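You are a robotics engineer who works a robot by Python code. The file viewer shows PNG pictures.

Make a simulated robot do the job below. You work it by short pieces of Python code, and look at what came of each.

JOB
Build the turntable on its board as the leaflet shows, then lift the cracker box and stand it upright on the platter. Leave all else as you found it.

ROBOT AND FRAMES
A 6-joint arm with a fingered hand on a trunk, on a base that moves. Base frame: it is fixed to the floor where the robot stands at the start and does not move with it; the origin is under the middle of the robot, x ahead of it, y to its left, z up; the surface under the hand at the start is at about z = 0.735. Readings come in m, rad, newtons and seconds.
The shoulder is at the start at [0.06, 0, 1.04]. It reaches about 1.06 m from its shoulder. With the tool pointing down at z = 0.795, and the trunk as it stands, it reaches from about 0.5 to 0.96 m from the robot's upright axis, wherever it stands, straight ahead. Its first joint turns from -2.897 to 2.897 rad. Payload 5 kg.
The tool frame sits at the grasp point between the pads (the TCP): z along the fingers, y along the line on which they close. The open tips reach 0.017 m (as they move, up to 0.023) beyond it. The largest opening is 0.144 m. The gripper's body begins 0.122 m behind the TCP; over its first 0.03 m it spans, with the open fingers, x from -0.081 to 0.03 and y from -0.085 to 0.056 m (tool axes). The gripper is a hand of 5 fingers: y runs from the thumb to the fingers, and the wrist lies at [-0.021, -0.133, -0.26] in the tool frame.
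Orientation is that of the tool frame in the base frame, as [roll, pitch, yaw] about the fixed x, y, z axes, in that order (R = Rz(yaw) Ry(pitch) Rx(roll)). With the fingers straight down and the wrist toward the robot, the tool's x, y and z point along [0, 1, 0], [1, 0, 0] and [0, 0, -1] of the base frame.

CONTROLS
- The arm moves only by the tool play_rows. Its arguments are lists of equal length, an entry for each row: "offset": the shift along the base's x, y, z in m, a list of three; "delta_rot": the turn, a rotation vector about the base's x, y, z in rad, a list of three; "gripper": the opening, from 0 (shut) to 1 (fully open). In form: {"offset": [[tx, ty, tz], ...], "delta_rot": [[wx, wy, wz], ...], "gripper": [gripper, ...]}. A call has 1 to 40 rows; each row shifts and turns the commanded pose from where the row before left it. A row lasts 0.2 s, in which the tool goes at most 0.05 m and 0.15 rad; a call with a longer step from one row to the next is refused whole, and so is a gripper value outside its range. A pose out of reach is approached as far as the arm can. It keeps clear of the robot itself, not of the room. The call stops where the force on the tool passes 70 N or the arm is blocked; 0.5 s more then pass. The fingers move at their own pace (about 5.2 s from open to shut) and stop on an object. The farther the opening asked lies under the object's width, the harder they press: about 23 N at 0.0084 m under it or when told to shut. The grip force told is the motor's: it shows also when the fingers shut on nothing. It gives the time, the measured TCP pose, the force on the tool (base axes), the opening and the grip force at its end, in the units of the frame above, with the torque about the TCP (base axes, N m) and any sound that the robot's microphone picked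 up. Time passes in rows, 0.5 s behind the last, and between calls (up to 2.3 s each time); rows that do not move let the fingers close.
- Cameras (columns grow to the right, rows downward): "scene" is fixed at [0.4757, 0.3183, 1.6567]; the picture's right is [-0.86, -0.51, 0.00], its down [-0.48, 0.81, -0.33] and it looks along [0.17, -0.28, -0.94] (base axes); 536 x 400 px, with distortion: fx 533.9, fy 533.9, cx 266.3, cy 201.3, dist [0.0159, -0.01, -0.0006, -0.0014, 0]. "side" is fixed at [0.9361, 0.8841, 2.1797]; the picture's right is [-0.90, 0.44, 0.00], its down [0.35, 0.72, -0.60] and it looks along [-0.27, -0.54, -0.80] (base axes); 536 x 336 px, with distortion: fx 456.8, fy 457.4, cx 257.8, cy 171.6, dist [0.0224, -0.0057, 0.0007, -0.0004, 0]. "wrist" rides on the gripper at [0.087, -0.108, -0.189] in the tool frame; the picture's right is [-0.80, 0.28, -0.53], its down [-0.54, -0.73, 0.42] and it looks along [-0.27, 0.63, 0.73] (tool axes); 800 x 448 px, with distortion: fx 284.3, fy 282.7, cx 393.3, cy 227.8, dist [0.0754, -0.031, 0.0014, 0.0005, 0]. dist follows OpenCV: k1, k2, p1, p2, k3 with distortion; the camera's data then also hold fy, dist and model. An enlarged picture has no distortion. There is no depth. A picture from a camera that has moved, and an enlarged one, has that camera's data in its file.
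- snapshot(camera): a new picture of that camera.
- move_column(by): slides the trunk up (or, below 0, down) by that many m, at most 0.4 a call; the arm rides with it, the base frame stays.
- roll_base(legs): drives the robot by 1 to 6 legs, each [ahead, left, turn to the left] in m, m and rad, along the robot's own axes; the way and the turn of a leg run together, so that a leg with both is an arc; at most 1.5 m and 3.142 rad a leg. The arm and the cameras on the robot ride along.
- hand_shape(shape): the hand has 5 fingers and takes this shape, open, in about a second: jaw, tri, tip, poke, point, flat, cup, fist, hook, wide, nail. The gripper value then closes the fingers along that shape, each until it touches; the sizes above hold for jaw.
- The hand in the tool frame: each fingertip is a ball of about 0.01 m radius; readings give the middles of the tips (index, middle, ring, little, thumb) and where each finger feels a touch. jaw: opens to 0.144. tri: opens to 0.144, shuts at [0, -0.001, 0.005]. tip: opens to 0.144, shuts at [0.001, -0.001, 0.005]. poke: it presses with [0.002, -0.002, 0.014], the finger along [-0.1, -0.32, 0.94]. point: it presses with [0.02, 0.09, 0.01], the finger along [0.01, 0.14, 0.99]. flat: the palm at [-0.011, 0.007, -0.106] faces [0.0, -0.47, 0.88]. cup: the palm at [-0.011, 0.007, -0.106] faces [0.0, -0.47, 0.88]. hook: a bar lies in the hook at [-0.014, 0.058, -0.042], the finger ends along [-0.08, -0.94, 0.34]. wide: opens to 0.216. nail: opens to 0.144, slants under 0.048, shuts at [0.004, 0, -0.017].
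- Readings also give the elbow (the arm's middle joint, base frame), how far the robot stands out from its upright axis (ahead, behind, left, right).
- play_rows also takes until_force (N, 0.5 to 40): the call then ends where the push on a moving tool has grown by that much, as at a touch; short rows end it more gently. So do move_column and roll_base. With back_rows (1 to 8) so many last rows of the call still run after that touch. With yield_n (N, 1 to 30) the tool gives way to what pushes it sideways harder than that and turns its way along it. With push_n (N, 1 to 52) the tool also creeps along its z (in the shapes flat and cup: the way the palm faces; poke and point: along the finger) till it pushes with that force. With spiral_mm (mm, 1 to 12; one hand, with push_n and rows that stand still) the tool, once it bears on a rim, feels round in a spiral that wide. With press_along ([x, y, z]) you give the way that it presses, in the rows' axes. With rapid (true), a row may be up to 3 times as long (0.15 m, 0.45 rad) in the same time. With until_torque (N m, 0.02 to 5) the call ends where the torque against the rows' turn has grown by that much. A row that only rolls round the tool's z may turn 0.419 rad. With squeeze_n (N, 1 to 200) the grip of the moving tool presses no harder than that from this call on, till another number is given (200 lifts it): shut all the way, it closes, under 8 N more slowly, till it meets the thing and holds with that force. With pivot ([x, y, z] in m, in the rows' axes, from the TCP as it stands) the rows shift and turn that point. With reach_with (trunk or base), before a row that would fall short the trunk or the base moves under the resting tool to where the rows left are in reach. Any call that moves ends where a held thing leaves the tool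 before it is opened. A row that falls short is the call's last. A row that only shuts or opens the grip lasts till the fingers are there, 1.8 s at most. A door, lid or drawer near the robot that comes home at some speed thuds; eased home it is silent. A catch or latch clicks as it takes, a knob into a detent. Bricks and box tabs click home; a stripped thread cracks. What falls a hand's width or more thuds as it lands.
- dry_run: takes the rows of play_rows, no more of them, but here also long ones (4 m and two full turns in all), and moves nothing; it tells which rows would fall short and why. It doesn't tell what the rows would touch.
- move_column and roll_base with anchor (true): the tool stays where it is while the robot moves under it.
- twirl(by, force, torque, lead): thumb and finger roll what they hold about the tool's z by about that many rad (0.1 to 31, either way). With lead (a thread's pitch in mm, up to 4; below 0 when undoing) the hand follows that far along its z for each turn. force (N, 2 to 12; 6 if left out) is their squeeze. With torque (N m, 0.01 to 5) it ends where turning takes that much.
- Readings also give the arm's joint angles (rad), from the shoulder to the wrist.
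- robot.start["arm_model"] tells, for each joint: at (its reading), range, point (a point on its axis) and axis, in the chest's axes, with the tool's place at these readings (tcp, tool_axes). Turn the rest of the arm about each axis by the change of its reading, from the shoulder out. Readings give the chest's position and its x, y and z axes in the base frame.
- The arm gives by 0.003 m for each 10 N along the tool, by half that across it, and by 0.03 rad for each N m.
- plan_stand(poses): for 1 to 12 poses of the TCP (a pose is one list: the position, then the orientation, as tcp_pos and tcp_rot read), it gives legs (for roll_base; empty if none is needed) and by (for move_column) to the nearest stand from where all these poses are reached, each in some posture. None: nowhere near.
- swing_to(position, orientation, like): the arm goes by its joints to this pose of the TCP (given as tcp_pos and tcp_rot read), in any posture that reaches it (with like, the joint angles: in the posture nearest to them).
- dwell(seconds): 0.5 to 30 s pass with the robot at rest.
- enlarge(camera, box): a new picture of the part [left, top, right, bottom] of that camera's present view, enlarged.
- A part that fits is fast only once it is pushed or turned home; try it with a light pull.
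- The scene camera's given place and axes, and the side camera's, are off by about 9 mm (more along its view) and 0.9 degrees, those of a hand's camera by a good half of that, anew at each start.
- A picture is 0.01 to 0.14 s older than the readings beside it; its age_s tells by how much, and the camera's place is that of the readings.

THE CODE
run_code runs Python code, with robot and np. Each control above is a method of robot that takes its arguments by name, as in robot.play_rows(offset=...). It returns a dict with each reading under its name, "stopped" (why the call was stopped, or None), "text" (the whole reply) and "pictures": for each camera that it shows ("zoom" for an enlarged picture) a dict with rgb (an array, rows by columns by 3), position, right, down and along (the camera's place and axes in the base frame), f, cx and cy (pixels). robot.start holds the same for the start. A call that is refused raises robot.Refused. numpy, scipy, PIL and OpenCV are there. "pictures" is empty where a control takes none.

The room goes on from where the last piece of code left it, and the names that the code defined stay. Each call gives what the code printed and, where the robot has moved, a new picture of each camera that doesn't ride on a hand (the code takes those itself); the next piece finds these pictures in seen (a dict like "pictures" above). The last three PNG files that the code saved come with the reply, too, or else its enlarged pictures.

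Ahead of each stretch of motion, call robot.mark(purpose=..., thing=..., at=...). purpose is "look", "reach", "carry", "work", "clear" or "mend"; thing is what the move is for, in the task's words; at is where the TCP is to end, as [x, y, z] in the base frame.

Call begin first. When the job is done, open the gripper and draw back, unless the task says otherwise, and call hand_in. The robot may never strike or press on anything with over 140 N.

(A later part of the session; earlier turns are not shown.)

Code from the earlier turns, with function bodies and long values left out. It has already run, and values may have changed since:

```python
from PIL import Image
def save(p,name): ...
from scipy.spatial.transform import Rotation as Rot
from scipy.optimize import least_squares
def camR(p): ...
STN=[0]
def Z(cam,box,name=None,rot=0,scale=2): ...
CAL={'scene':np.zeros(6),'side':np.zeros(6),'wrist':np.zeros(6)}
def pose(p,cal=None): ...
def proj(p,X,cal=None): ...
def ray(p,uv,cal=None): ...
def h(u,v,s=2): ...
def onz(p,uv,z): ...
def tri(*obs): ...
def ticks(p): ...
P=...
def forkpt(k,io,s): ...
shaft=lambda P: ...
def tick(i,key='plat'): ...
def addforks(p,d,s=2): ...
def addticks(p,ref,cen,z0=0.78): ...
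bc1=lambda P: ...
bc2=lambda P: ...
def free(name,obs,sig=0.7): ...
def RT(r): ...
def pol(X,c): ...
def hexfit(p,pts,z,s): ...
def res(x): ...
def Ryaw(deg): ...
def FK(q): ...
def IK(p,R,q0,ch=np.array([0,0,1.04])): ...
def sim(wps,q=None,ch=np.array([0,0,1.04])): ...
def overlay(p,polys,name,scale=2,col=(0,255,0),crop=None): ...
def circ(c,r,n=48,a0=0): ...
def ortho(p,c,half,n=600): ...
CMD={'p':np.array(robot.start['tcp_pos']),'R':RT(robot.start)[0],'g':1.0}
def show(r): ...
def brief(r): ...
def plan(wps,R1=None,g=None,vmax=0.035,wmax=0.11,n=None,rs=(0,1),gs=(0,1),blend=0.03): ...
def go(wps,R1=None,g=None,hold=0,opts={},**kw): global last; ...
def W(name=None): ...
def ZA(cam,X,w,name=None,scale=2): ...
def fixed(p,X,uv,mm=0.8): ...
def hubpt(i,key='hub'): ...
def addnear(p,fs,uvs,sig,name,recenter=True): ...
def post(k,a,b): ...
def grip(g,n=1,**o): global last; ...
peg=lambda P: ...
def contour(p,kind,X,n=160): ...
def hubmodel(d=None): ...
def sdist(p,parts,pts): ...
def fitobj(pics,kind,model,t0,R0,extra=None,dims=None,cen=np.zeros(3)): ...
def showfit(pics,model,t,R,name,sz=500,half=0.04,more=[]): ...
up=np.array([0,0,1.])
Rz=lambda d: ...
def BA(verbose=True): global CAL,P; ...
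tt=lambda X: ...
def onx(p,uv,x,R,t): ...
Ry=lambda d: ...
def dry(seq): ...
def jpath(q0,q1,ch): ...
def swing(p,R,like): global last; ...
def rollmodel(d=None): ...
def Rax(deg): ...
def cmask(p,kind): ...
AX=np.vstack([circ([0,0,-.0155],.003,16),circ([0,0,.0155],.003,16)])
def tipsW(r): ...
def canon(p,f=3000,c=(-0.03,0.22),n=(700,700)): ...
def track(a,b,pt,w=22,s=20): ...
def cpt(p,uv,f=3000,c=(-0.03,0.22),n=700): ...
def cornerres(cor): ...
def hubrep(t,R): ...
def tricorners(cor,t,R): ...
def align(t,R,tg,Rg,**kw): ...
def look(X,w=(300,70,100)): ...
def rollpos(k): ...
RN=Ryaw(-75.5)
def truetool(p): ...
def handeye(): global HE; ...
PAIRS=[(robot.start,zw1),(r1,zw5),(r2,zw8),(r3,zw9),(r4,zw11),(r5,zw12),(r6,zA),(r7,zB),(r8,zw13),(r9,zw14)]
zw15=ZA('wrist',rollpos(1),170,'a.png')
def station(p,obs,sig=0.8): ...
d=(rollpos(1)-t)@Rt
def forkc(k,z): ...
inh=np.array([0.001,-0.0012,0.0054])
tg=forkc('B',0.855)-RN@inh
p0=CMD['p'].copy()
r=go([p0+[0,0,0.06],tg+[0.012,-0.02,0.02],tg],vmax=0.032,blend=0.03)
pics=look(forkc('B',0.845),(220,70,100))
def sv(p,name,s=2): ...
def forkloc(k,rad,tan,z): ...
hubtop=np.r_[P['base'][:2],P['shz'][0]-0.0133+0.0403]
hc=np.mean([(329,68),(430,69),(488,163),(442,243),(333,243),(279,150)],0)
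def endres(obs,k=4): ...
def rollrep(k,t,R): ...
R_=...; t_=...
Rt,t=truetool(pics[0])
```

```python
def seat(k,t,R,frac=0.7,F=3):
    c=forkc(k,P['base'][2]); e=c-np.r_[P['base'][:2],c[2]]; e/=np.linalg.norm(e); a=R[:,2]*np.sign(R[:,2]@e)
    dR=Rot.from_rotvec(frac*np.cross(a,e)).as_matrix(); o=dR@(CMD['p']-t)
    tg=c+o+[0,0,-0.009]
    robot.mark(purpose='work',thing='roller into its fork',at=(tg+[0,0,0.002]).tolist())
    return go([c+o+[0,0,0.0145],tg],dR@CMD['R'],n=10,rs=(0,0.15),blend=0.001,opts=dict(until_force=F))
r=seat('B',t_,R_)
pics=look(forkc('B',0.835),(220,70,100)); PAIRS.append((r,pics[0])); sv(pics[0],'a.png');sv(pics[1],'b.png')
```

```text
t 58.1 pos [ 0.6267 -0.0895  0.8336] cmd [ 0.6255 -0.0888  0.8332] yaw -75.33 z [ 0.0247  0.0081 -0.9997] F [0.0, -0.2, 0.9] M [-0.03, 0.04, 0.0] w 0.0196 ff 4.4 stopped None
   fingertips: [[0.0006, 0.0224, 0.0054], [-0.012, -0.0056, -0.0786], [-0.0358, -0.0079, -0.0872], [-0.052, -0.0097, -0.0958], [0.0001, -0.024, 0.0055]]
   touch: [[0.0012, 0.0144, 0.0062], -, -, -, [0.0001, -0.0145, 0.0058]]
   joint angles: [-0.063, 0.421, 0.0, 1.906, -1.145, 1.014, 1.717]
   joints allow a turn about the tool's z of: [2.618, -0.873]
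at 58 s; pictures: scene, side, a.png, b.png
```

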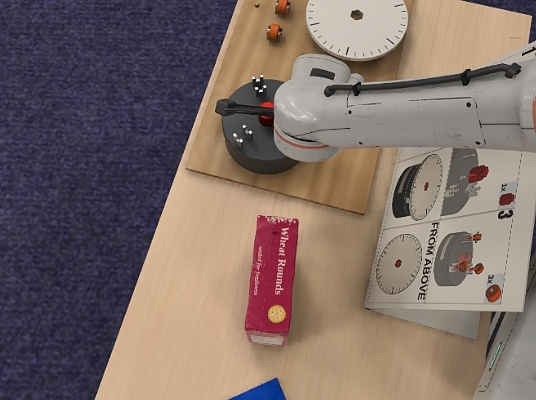

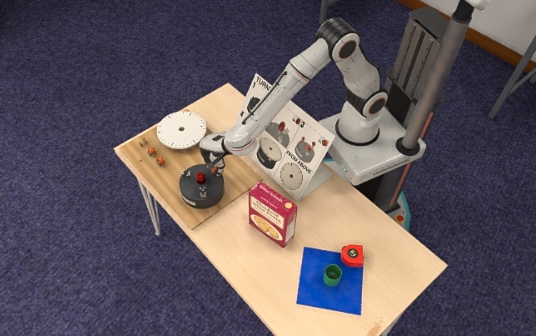

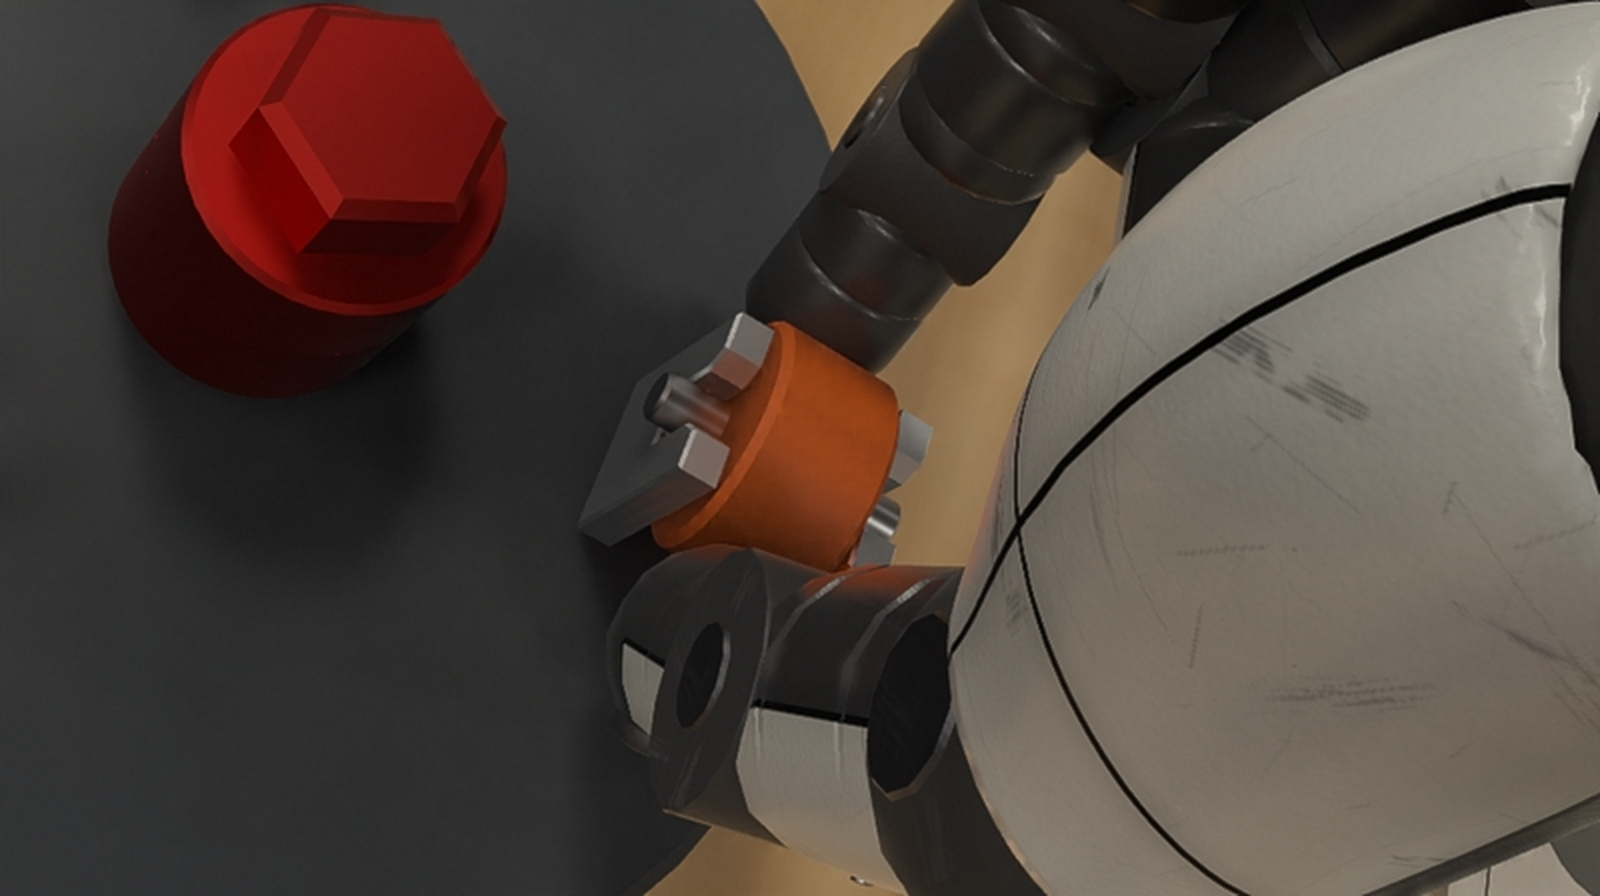

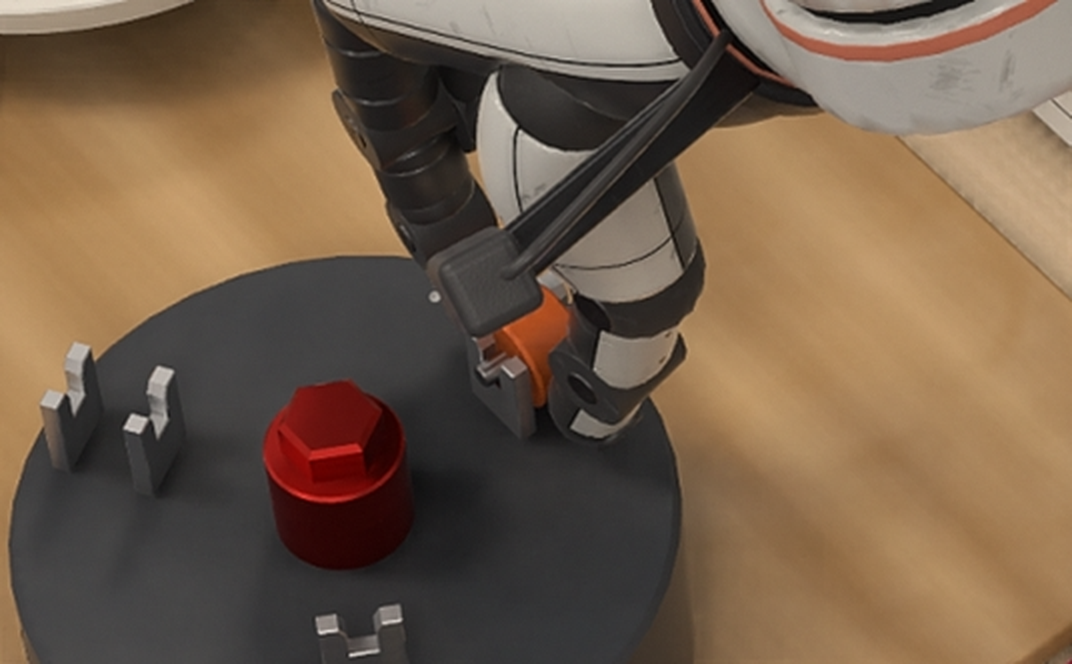

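```python
station(pics[0],[(forkpt('B',0,-1)(P),(704,456)),(forkpt('B',0,1)(P),(749,340)),(forkloc('B',0.0464,-0.0101,-0.026),(578,526))])
t_,R_=fitobj(pics[:2],'or',rollmodel,forkc('B',0.829),Rax(14.5),extra=endres([(pics[0],(657,398),1),(pics[1],(485,374),1)])); rollrep('B',t_,R_)
r=go([CMD['p']+[0,0,-0.003]],n=4,opts=dict(until_force=3))
pics=look(forkc('B',0.835),(220,70,100)); sv(pics[0],'a.png')
```

```text
station res [ 0.8  0.6  1.3 -1.2 -2.2  0.6 -0.1  0.3 -0.9 -0.5 -0.5  0.3]
inliers 0.13 rms 0.319 dims []
centre [ 0.6297 -0.0793  0.8428] rad,tan,z mm [-4.17 -7.8   5.78] yaw err -3.4 outer end up 7.1
t 59.3 pos [ 0.6265 -0.0893  0.8336] cmd [ 0.6265 -0.0893  0.8336] yaw -75.33 z [ 0.0247  0.0081 -0.9997] F [0.1, -0.6, -0.4] M [-0.02, 0.01, -0.02] w 0.0195 ff 4.2 stopped stopped in row 4: the force on the tool changed by as much as was asked; the commanded pose now lies on the row's line, as far along as the tool got
   fingertips: [[0.0006, 0.0224, 0.0054], [-0.012, -0.0056, -0.0786], [-0.0358, -0.0079, -0.0872], [-0.052, -0.0097, -0.0958], [0.0001, -0.024, 0.0055]]
   touch: [[0.0006, 0.0135, 0.0058], -, -, -, [-0.0007, -0.0132, 0.0048]]
   joint angles: [-0.065, 0.421, 0.0, 1.906, -1.145, 1.016, 1.719]
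   joints allow a turn about the tool's z of: [2.618, -0.873]
   stopped in row 4: the force on the tool changed by as much as was asked; the commanded pose now lies on the row's line, as far along as the tool got
at 59 s; pictures: scene, side, a.png
```

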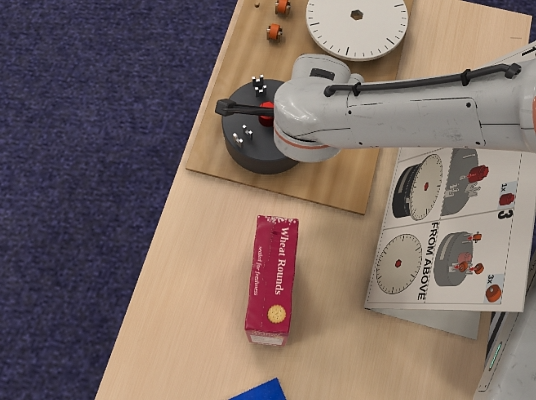

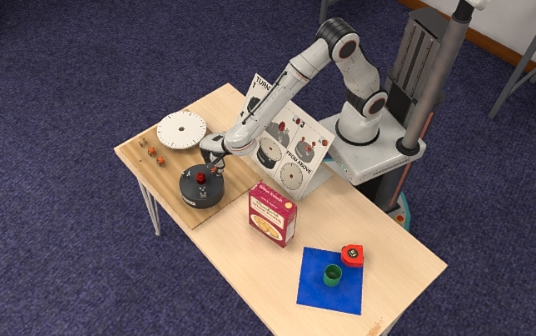

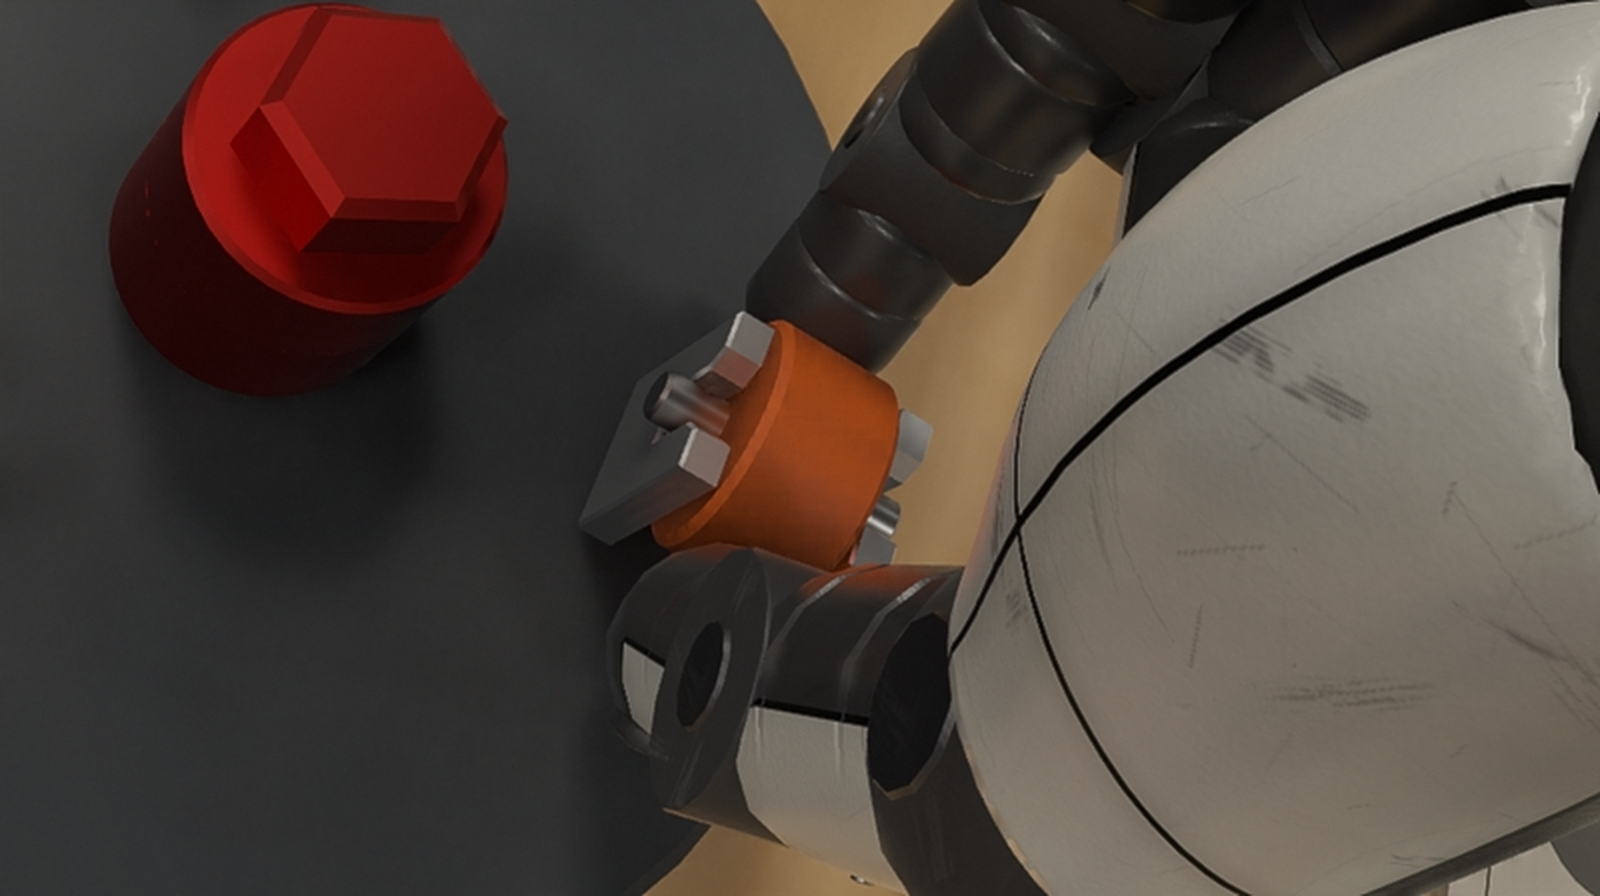

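```python
station(pics[0],[(forkpt('B',0,-1)(P),(704,455)),(forkpt('B',0,1)(P),(749,339))]); print(truetool(pics[0])[1])
CMD['p']=np.array([0.6257,-0.0890,0.8337])
robot.mark(purpose='clear',thing='first roller of the turntable',at=(CMD['p']+[0,0,0.04]).tolist())
r=grip(0.27,1)
tg=rollpos(2)-RN@np.array([-0.0005,-0.001,0.0054]); p0=CMD['p'].copy()
robot.mark(purpose='reach',thing='second roller of the turntable',at=tg.tolist())
r=go([p0+[0,0,0.06],tg+[0,0,0.075],tg],RN,vmax=0.036,blend=0.035,rs=(0.2,0.8))
zw17=ZA('wrist',rollpos(2),170,'a.png'); PAIRS.append((r,zw17)); zsB=ZA('scene',forkc('B',0.83),80,'b.png'); zdB=ZA('side',forkc('B',0.83),60)
t_,R_=fitobj([zsB,zdB],'or',rollmodel,forkc('B',0.829),Rax(14.5),extra=lambda t,R:(t-forkc('B',0))[:2]*4000); rollrep('B',t_,R_)
showfit([zsB,zdB],rollmodel,forkc('B',0.829),Rax(14.5),'c.png',half=0.03,more=[forkc('B',0.829)+AX@Rax(14.5).T])
```

```text
station res [-0.3  0.9  0.3 -0.9 -0.2  0.3 -0.3 -0.2 -0.1  0. ]
[ 0.6254 -0.0888  0.8335]
t 61.0 pos [ 0.6266 -0.0893  0.8333] cmd [ 0.6257 -0.089   0.8337] yaw -75.33 z [ 0.0247  0.0081 -0.9997] F [0.0, 0.9, -0.2] M [-0.01, 0.02, -0.01] w 0.0412 ff 0.1 stopped None
   mean force: [-0.05, -0.08, 0.44]
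   fingertips: [[0.0, 0.0292, 0.0062], [-0.0124, -0.0057, -0.07], [-0.035, -0.0104, -0.0791], [-0.0511, -0.0123, -0.0877], [0.0008, -0.0309, 0.0048]]
   joint angles: [-0.065, 0.421, 0.0, 1.906, -1.145, 1.014, 1.719]
   joints allow a turn about the tool's z of: [2.618, -0.873]
t 65.8 pos [ 0.8002 -0.332   0.7662] cmd [ 0.7997 -0.3339  0.7679] yaw -75.28 z [-0.0021  0.0001 -1.    ] F [-1.0, -0.1, -0.7] M [0.0, 0.01, 0.01] w 0.0409 ff 0.2 stopped None
   fingertips: [[0.0, 0.0292, 0.0062], [-0.0118, -0.0058, -0.0674], [-0.035, -0.0104, -0.0791], [-0.0511, -0.0123, -0.0877], [0.0008, -0.0309, 0.0048]]
   joint angles: [0.297, 1.073, 0.0, 0.955, -1.0, 1.03, 1.152]
   joints allow a turn about the tool's z of: [0.349, -0.698]
inliers 0.54 rms 0.204 dims []
centre [ 0.6277 -0.0878  0.8294] rad,tan,z mm [-0.13 -0.   -7.61] yaw err 0.1 outer end up -0.2
at 66 s; pictures: scene, side, a.png, b.png, c.png
```

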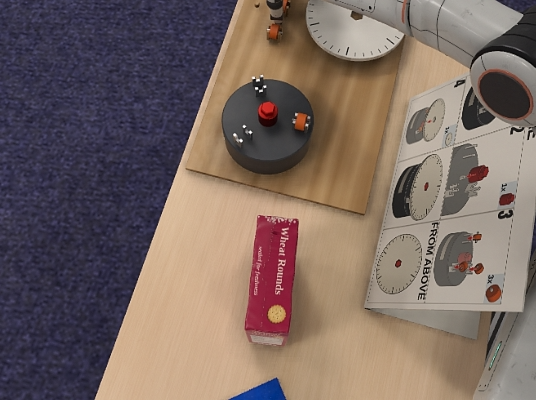

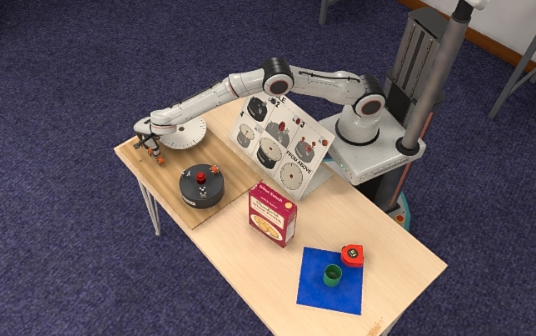

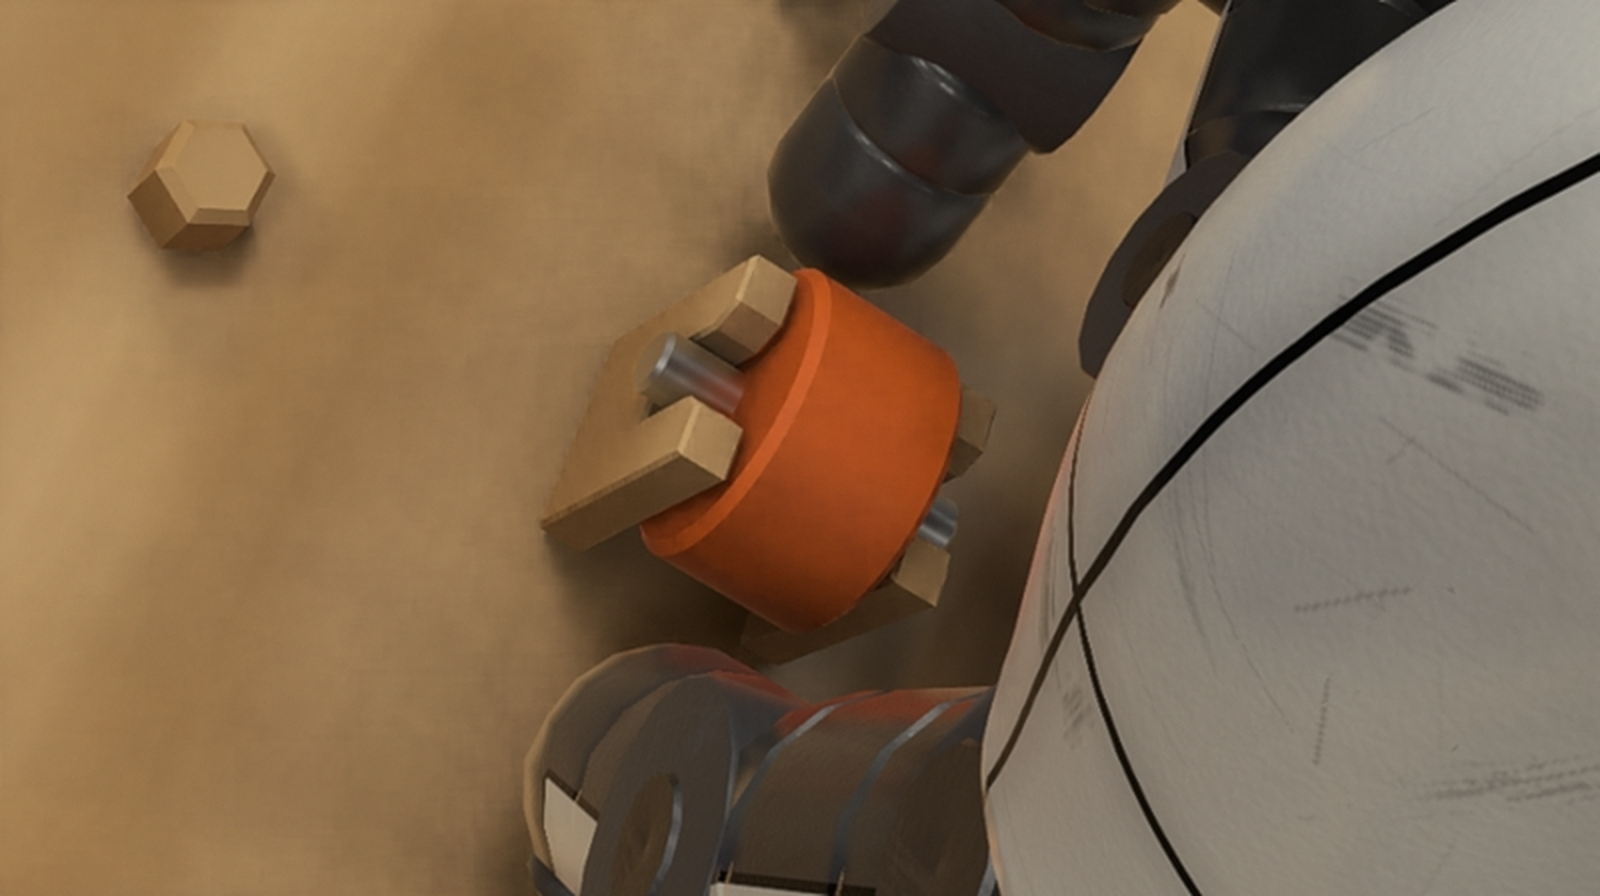

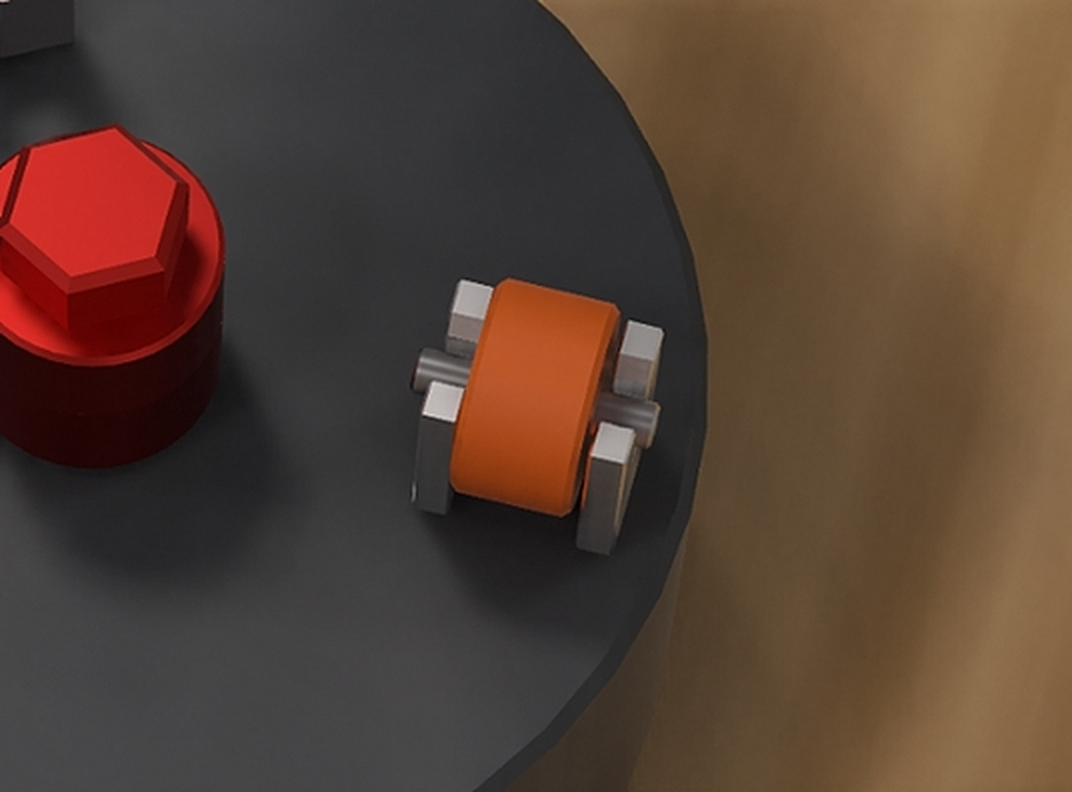

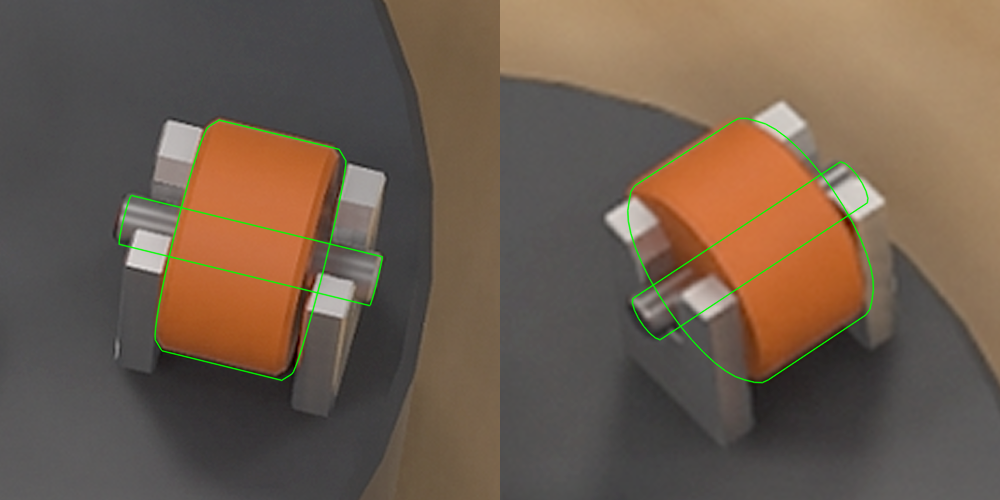

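```python
station(zw17,[(post(2,1,-1)(P),(768,290)),(post(2,1,1)(P),(710,440)),(post(2,-1,1)(P),(921,568)),(peg(P),(219,166))])
Rt,t=truetool(zw17); d=(rollpos(2)-t)@Rt; print('roller in tool',d,t)
RA=Ryaw(-135.5); inh=np.array([0.0005,-0.0005,0.005])
dry([(CMD['p']+[0,0,0.06],RN),(forkc('A',0.875)-RA@inh,RA),(forkc('A',0.827)-RA@inh,RA)])
if abs(d[0])<0.002 and abs(d[2]-0.0054)<0.0013:
    r=grip(0.0,2,squeeze_n=4)
```

```text
station res [-0.9 -1.4 -0.8  0.7  1.5  1.2  0.2 -0.6  0.6 -0.1 -1.1 -0.1  0.6  0.1]
roller in tool [0.0002 0.0008 0.0037] [ 0.7986 -0.3323  0.7661]
every row is in reach
fingertips at the last pose, as now bent (base frame): [[0.705, -0.136, 0.825], [0.723, -0.102, 0.898], [0.709, -0.083, 0.91], [0.7, -0.07, 0.919], [0.749, -0.093, 0.827]]
[ 0.3   1.    0.    0.94 -0.98  1.12  1.05] 0.0 step 0.01 j6 1.04 elbow [ 0.3661 -0.0936  1.1984] wr [ 0.7456 -0.2101  1.0881]
[ 0.01  1.11  0.    0.61 -1.37  2.4   1.41] 0.0 step 0.1 j6 1.19 elbow [ 0.3956 -0.0032  1.1626] wr [ 0.807  -0.007   1.1403]
[ 0.01  1.14 -0.    0.67 -1.26  2.25  1.55] 0.0 step 0.01 j6 2.25 elbow [ 0.3993 -0.0033  1.152 ] wr [ 0.807  -0.007   1.0923]
at 66 s; pictures: scene, side
```

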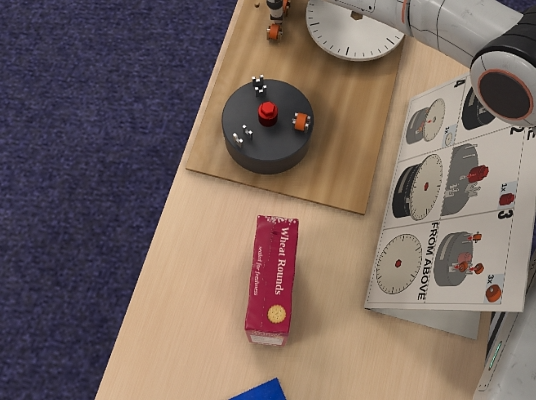

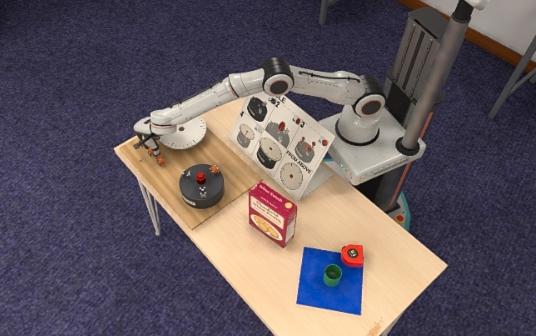

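```python
CMD['p']=np.array([0.7994,-0.3323,0.7662])
r=robot.play_rows(offset=[[0.0001,-0.0008,0.0016],[0,0,0],[0,0,0]],delta_rot=[[0,0,0]]*3,gripper=[0.25,0,0],squeeze_n=4); CMD['p']+=[0.0001,-0.0008,0.0016]; CMD['g']=0; STN[0]+=1; last=r; brief(r)
ft=np.array(r['fingertips'])
if 0.042<np.linalg.norm(ft[0]-ft[4])<0.049 and r['finger_force']>3:
    tg=forkc('A',0.855)-RA@inh; p0=CMD['p'].copy()
    robot.mark(purpose='carry',thing='second roller of the turntable',at=(tg-[0,0,0.026]).tolist())
    r=go([p0+[0,0,0.07],tg+[0.005,-0.015,0.02],tg],RA,vmax=0.03,blend=0.03,rs=(0.12,0.9))
    pics=look(forkc('A',0.845),(220,70,100)); PAIRS.append((r,pics[0]))
    sv(pics[0],'a.png');sv(pics[1],'b.png');sv(pics[2],'c.png',2)
```

```text
t 67.5 pos [ 0.7996 -0.3342  0.7693] cmd [ 0.7995 -0.3331  0.7678] yaw -75.28 z [-0.0021  0.0001 -1.    ] F [0.4, 0.1, 0.5] M [-0.02, 0.0, -0.03] w 0.0207 ff 4.3 stopped None
   mean force: [-0.26, -0.29, 0.51]
   fingertips: [[0.0009, 0.021, 0.0066], [-0.0121, -0.0046, -0.0758], [-0.0351, -0.0103, -0.0861], [-0.0517, -0.0103, -0.095], [0.0007, -0.0234, 0.0044]]
   touch: [[0.0007, 0.0114, 0.006], -, -, -, [0.0004, -0.015, 0.0036]]
   joint angles: [0.298, 1.07, 0.0, 0.953, -0.998, 1.033, 1.145]
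   joints allow a turn about the tool's z of: [0.349, -0.698]
t 71.8 pos [ 0.7271 -0.1158  0.8603] cmd [ 0.7269 -0.1157  0.86  ] yaw -135.61 z [ 0.0011 -0.0003 -1.    ] F [-0.1, -1.3, 0.5] M [0.0, 0.01, 0.01] w 0.0192 ff 3.9 stopped None
   fingertips: [[0.0, 0.0213, 0.006], [-0.0122, -0.0041, -0.0777], [-0.0362, -0.0084, -0.0882], [-0.0517, -0.0092, -0.096], [0.0007, -0.0234, 0.0044]]
   touch: [[0.0004, 0.0137, 0.0063], -, -, -, [0.0001, -0.0146, 0.0056]]
   joint angles: [0.012, 1.114, 0.0, 0.646, -1.318, 2.33, 1.475]
   joints allow a turn about the tool's z of: [0.0, -1.92]
at 72 s; pictures: scene, side, a.png, b.png, c.png
```

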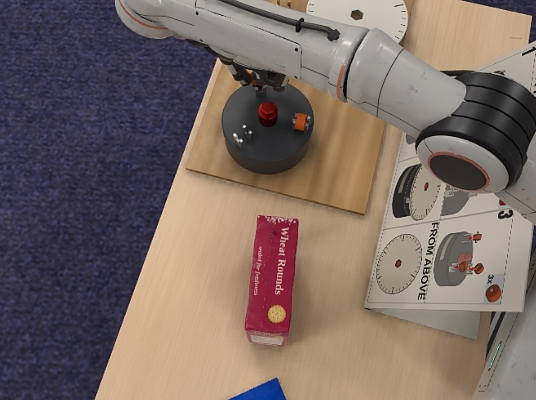

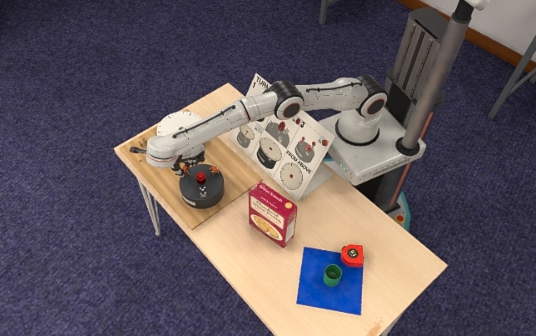

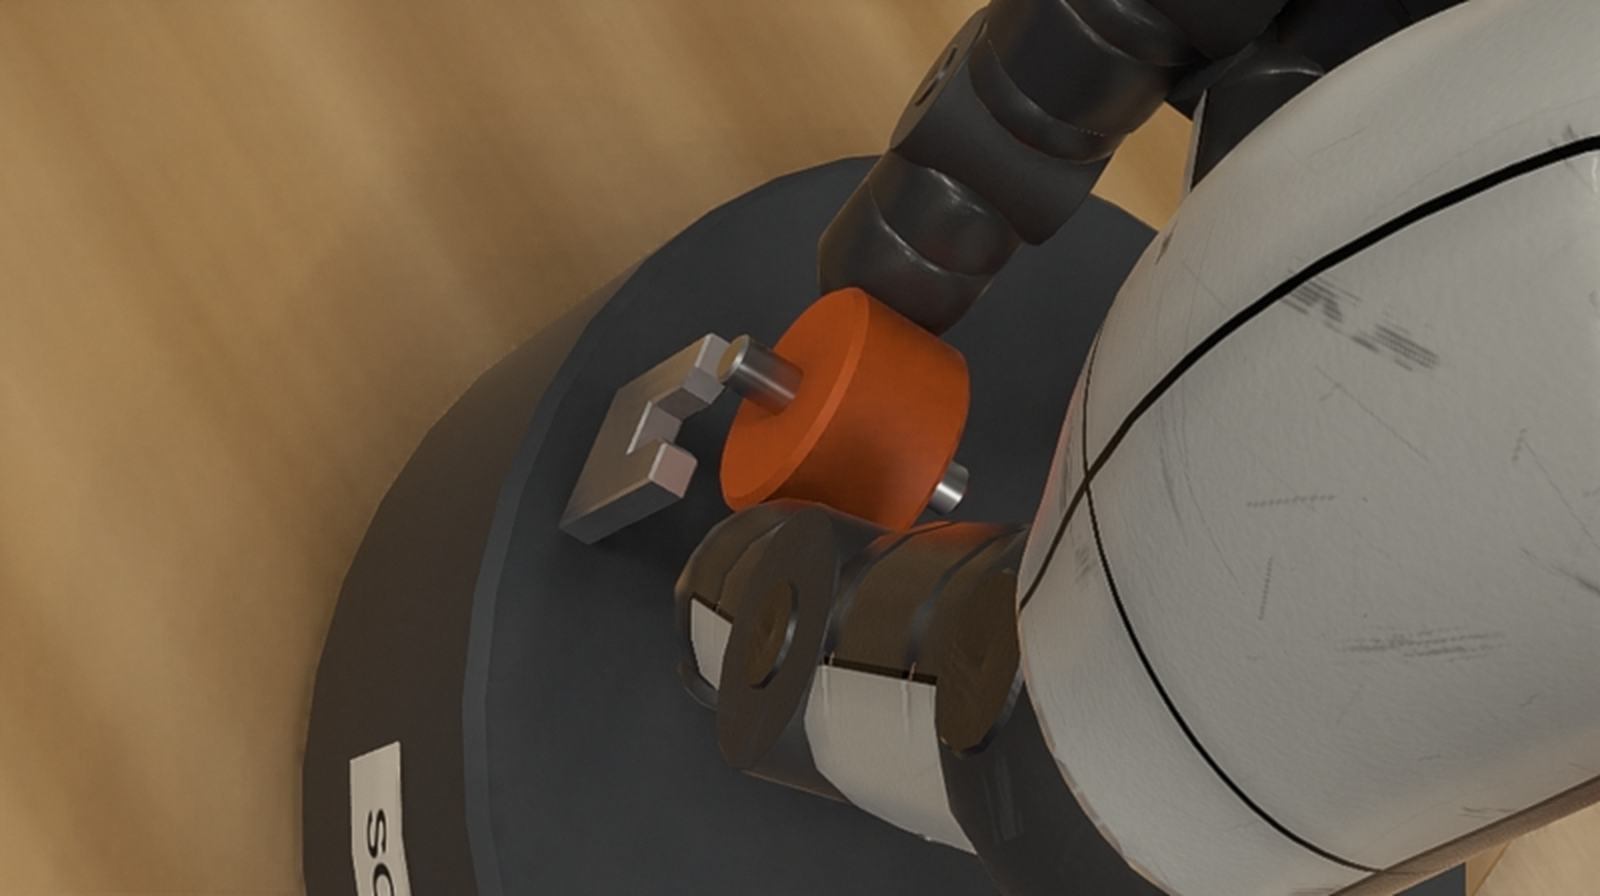

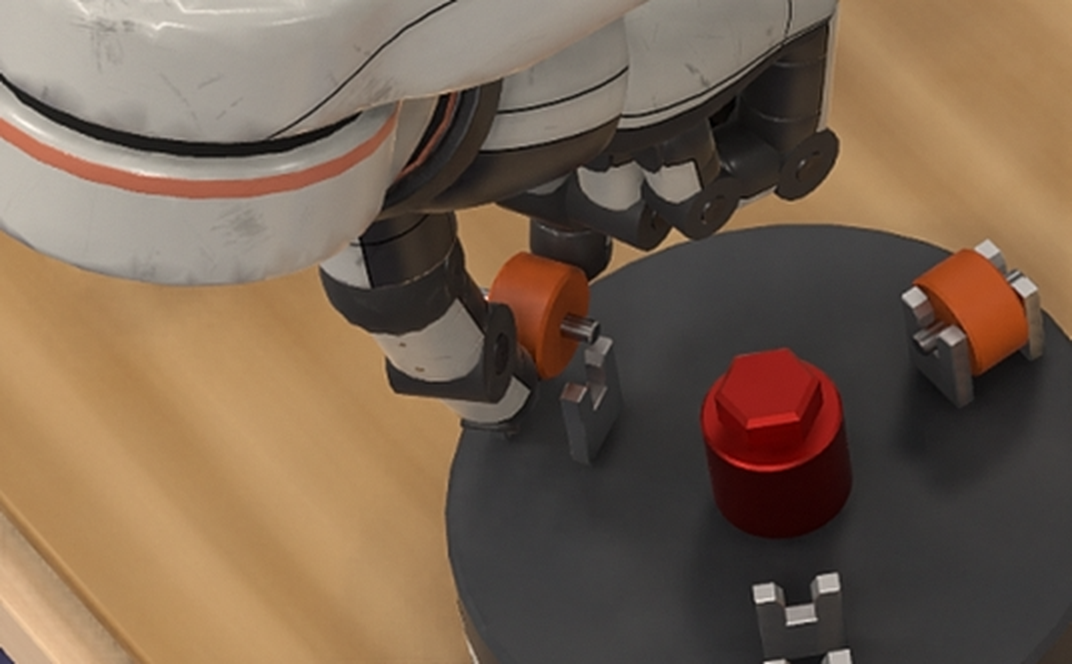

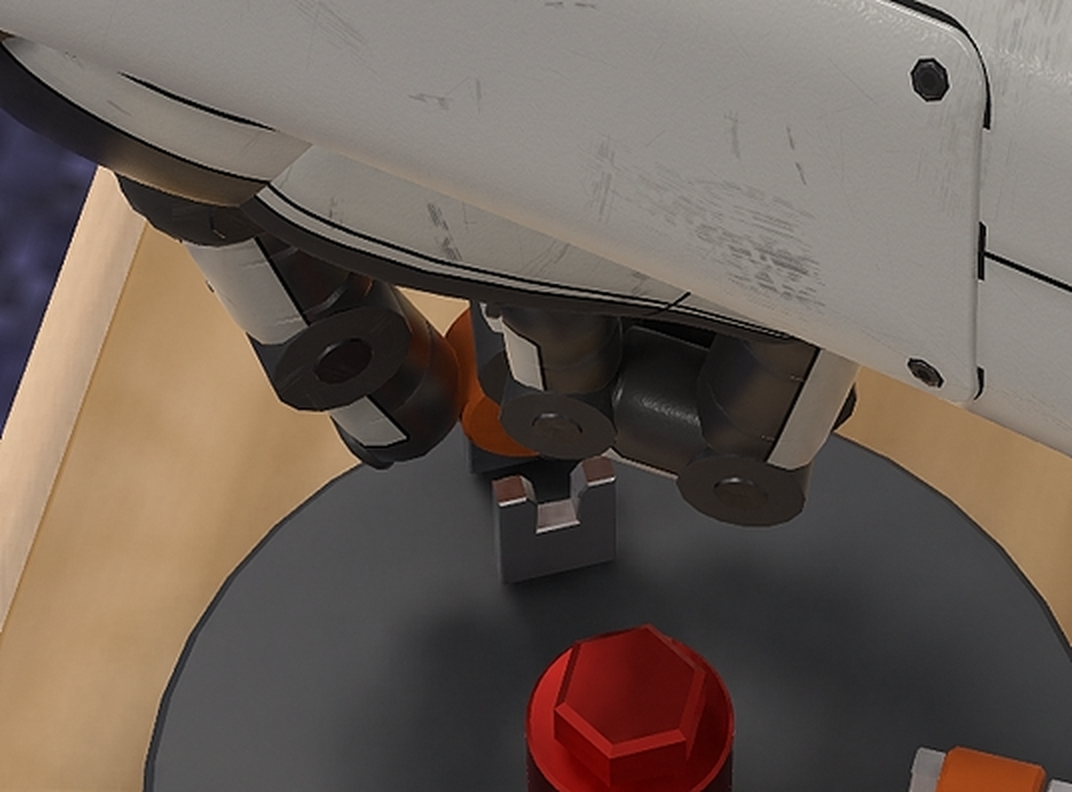

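```python
station(pics[0],[(forkpt('A',1,1)(P),(673,469)),(forkpt('A',1,-1)(P),(718,358))])
t_,R_=fitobj(pics[:2],'or',rollmodel,forkc('A',0.855),Rax(-45.5),extra=endres([(pics[0],(731,362),1),(pics[1],(594,333),-1)])); rollrep('A',t_,R_)
Rt,t=truetool(pics[0]); print('in tool',(t_-t)@Rt,R_[:,2]@Rt,t)
showfit(pics,rollmodel,t_,R_,'a.png',sz=520,half=0.03,more=[t_+AX@R_.T])
```

```text
station res [-0.3  0.3 -0.   0.1 -1.1  1.4 -0.5 -1.2 -0.9  0.1]
inliers 0.36 rms 0.288 dims []
centre [ 0.7281 -0.115   0.8548] rad,tan,z mm [-0.17  0.87 17.83] yaw err 1.5 outer end up 1.9
in tool [ 0.0008 -0.0011  0.0062] [ 0.9991 -0.0281 -0.0315] [ 0.7267 -0.1152  0.8611]
at 72 s; pictures: a.png
```

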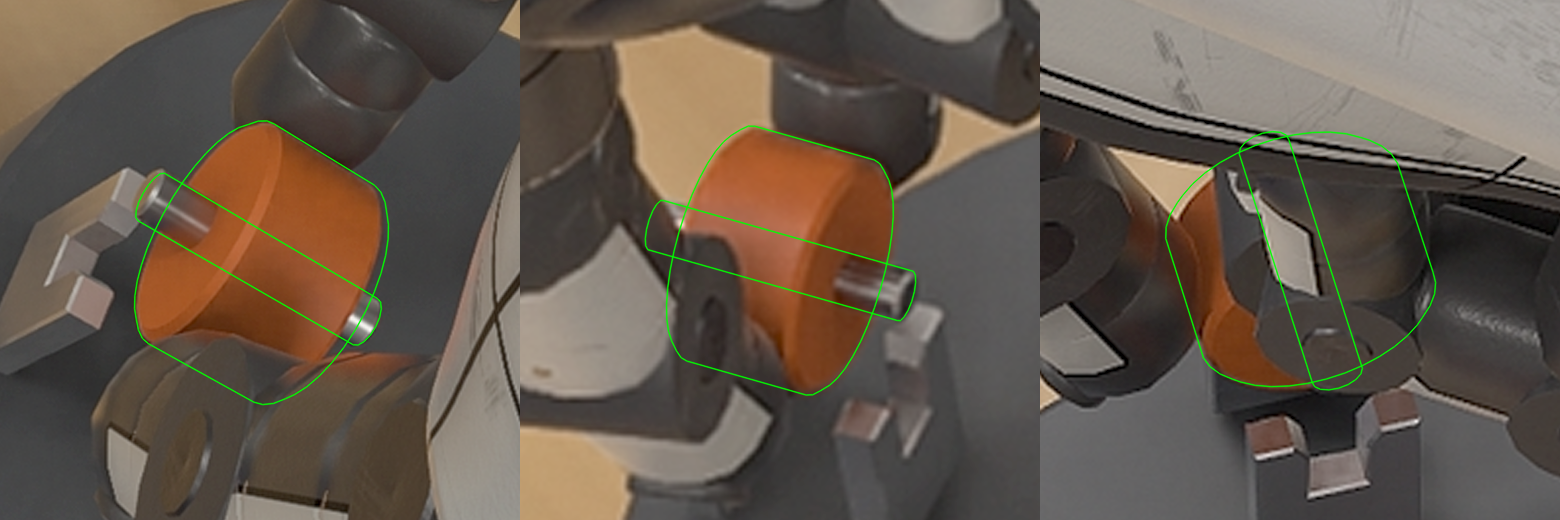

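```python
def seat(k,t,R,frac=0.7,F=3):
    c=forkc(k,P['base'][2]); e=c-np.r_[P['base'][:2],c[2]]; e/=np.linalg.norm(e); a=R[:,2]*np.sign(R[:,2]@e)
    dR=Rot.from_rotvec(frac*np.cross(a,e)).as_matrix(); o=dR@(CMD['p']-t)
    tg=c+o+[0,0,-0.012]; print('expect bottom at',(c+o)[2]-0.0078)
    robot.mark(purpose='work',thing='roller into its fork',at=(tg+[0,0,0.004]).tolist())
    return go([c+o+[0,0,0.0145],tg],dR@CMD['R'],n=12,rs=(0,0.15),blend=0.001,opts=dict(until_force=F))
r=seat('A',t_,R_)
pics=look(forkc('A',0.835),(220,70,100)); PAIRS.append((r,pics[0])); sv(pics[0],'a.png',1);sv(pics[1],'b.png')
```

```text
expect bottom at 0.8343724605741831
t 74.6 pos [ 0.7271 -0.1173  0.8352] cmd [ 0.7271 -0.1173  0.8352] yaw -136.58 z [-0.0162  0.0163 -0.9997] F [0.3, -0.5, 0.4] M [0.01, -0.01, 0.0] w 0.0188 ff 3.2 stopped stopped in row 11: the force on the tool changed by as much as was asked; the commanded pose now lies on the row's line, as far along as the tool got
   fingertips: [[0.0, 0.0213, 0.006], [-0.0122, -0.0041, -0.0777], [-0.0362, -0.0084, -0.0882], [-0.0517, -0.0092, -0.096], [0.0007, -0.0234, 0.0044]]
   touch: [[0.0001, 0.0122, 0.0052], -, -, -, [-0.0006, -0.0137, 0.0048]]
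   joint angles: [0.019, 1.175, 0.0, 0.593, -1.309, 2.344, 1.47]
   joints allow a turn about the tool's z of: [0.0, -1.92]
   stopped in row 11: the force on the tool changed by as much as was asked; the commanded pose now lies on the row's line, as far along as the tool got
at 75 s; pictures: scene, side, a.png, b.png
```

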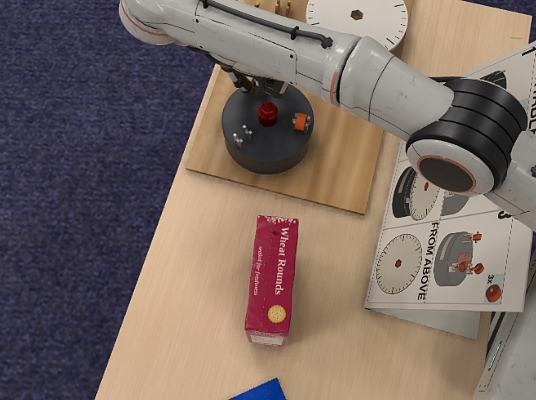

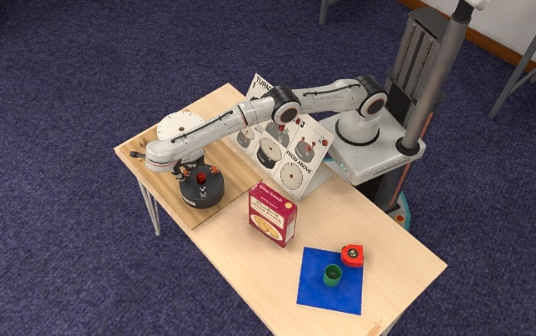

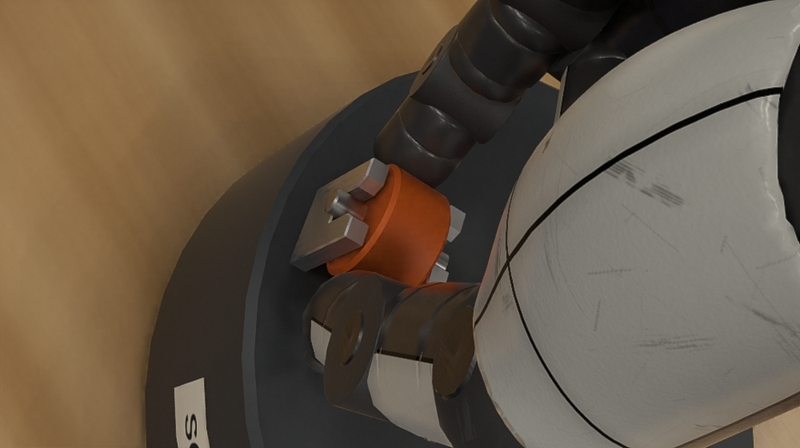

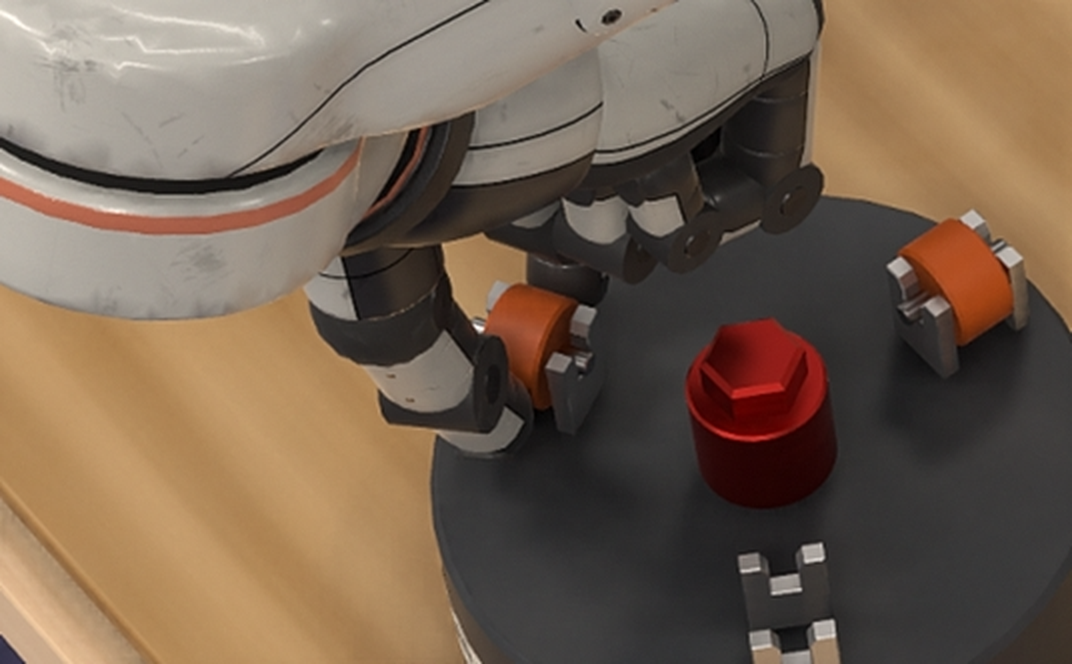

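```python
station(pics[0],[(forkpt('A',1,1)(P),(713,460)),(forkpt('A',1,-1)(P),(756,343))]); t=truetool(pics[0])[1]; print(t)
CMD['p']=(t+CMD['p'])/2
robot.mark(purpose='clear',thing='second roller of the turntable',at=(CMD['p']+[0,0,0.04]).tolist())
r=grip(0.27,1)
tg=rollpos(3)-RN@np.array([0,-0.001,0.0056]); p0=CMD['p'].copy()
robot.mark(purpose='reach',thing='third roller of the turntable',at=tg.tolist())
r=go([p0+[0,0,0.055],tg+[0,0,0.10],tg],RN,vmax=0.033,blend=0.03,rs=(0.12,0.8),wmax=0.14)
zw18=ZA('wrist',rollpos(3),170,'a.png'); PAIRS.append((r,zw18)); zsB=ZA('scene',forkc('A',0.83),80); zdB=ZA('side',forkc('A',0.83),60)
showfit([zsB,zdB],rollmodel,forkc('A',0.829),Rax(-45.5),'c.png',half=0.03,more=[forkc('A',0.829)+AX@Rax(-45.5).T])
```

```text
station res [-0.1  0.9 -0.1 -0.9 -0.7  0.2 -0.2 -0.1 -0.5  0.1]
[ 0.7266 -0.1156  0.8351]
t 76.7 pos [ 0.7278 -0.1177  0.8341] cmd [ 0.7269 -0.1165  0.8351] yaw -136.58 z [-0.0147  0.0178 -0.9997] F [1.5, -0.6, 0.5] M [-0.03, -0.01, -0.03] w 0.04 ff 0.0 stopped None
   mean force: [-0.15, -0.22, -0.1]
   fingertips: [[0.0008, 0.0296, 0.0056], [-0.0128, -0.005, -0.0684], [-0.0345, -0.01, -0.0791], [-0.0522, -0.0111, -0.0882], [0.0001, -0.0308, 0.0037]]
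   joint angles: [0.019, 1.173, 0.0, 0.6, -1.304, 2.337, 1.477]
   joints allow a turn about the tool's z of: [0.0, -1.92]
t 80.8 pos [ 0.7817 -0.2719  0.7683] cmd [ 0.783  -0.2711  0.7681] yaw -75.45 z [-0.0036  0.0018 -1.    ] F [0.6, 0.6, -0.8] M [-0.01, 0.01, 0.02] w 0.0396 ff 0.1 stopped None
   fingertips: [[0.0008, 0.0296, 0.0056], [-0.0128, -0.005, -0.0684], [-0.0345, -0.01, -0.0791], [-0.0522, -0.0111, -0.0882], [0.0001, -0.0308, 0.0037]]
   joint angles: [0.22, 0.962, 0.0, 1.155, -1.047, 1.011, 1.3]
   joints allow a turn about the tool's z of: [0.524, -0.698]
at 81 s; pictures: scene, side, a.png, c.png
```

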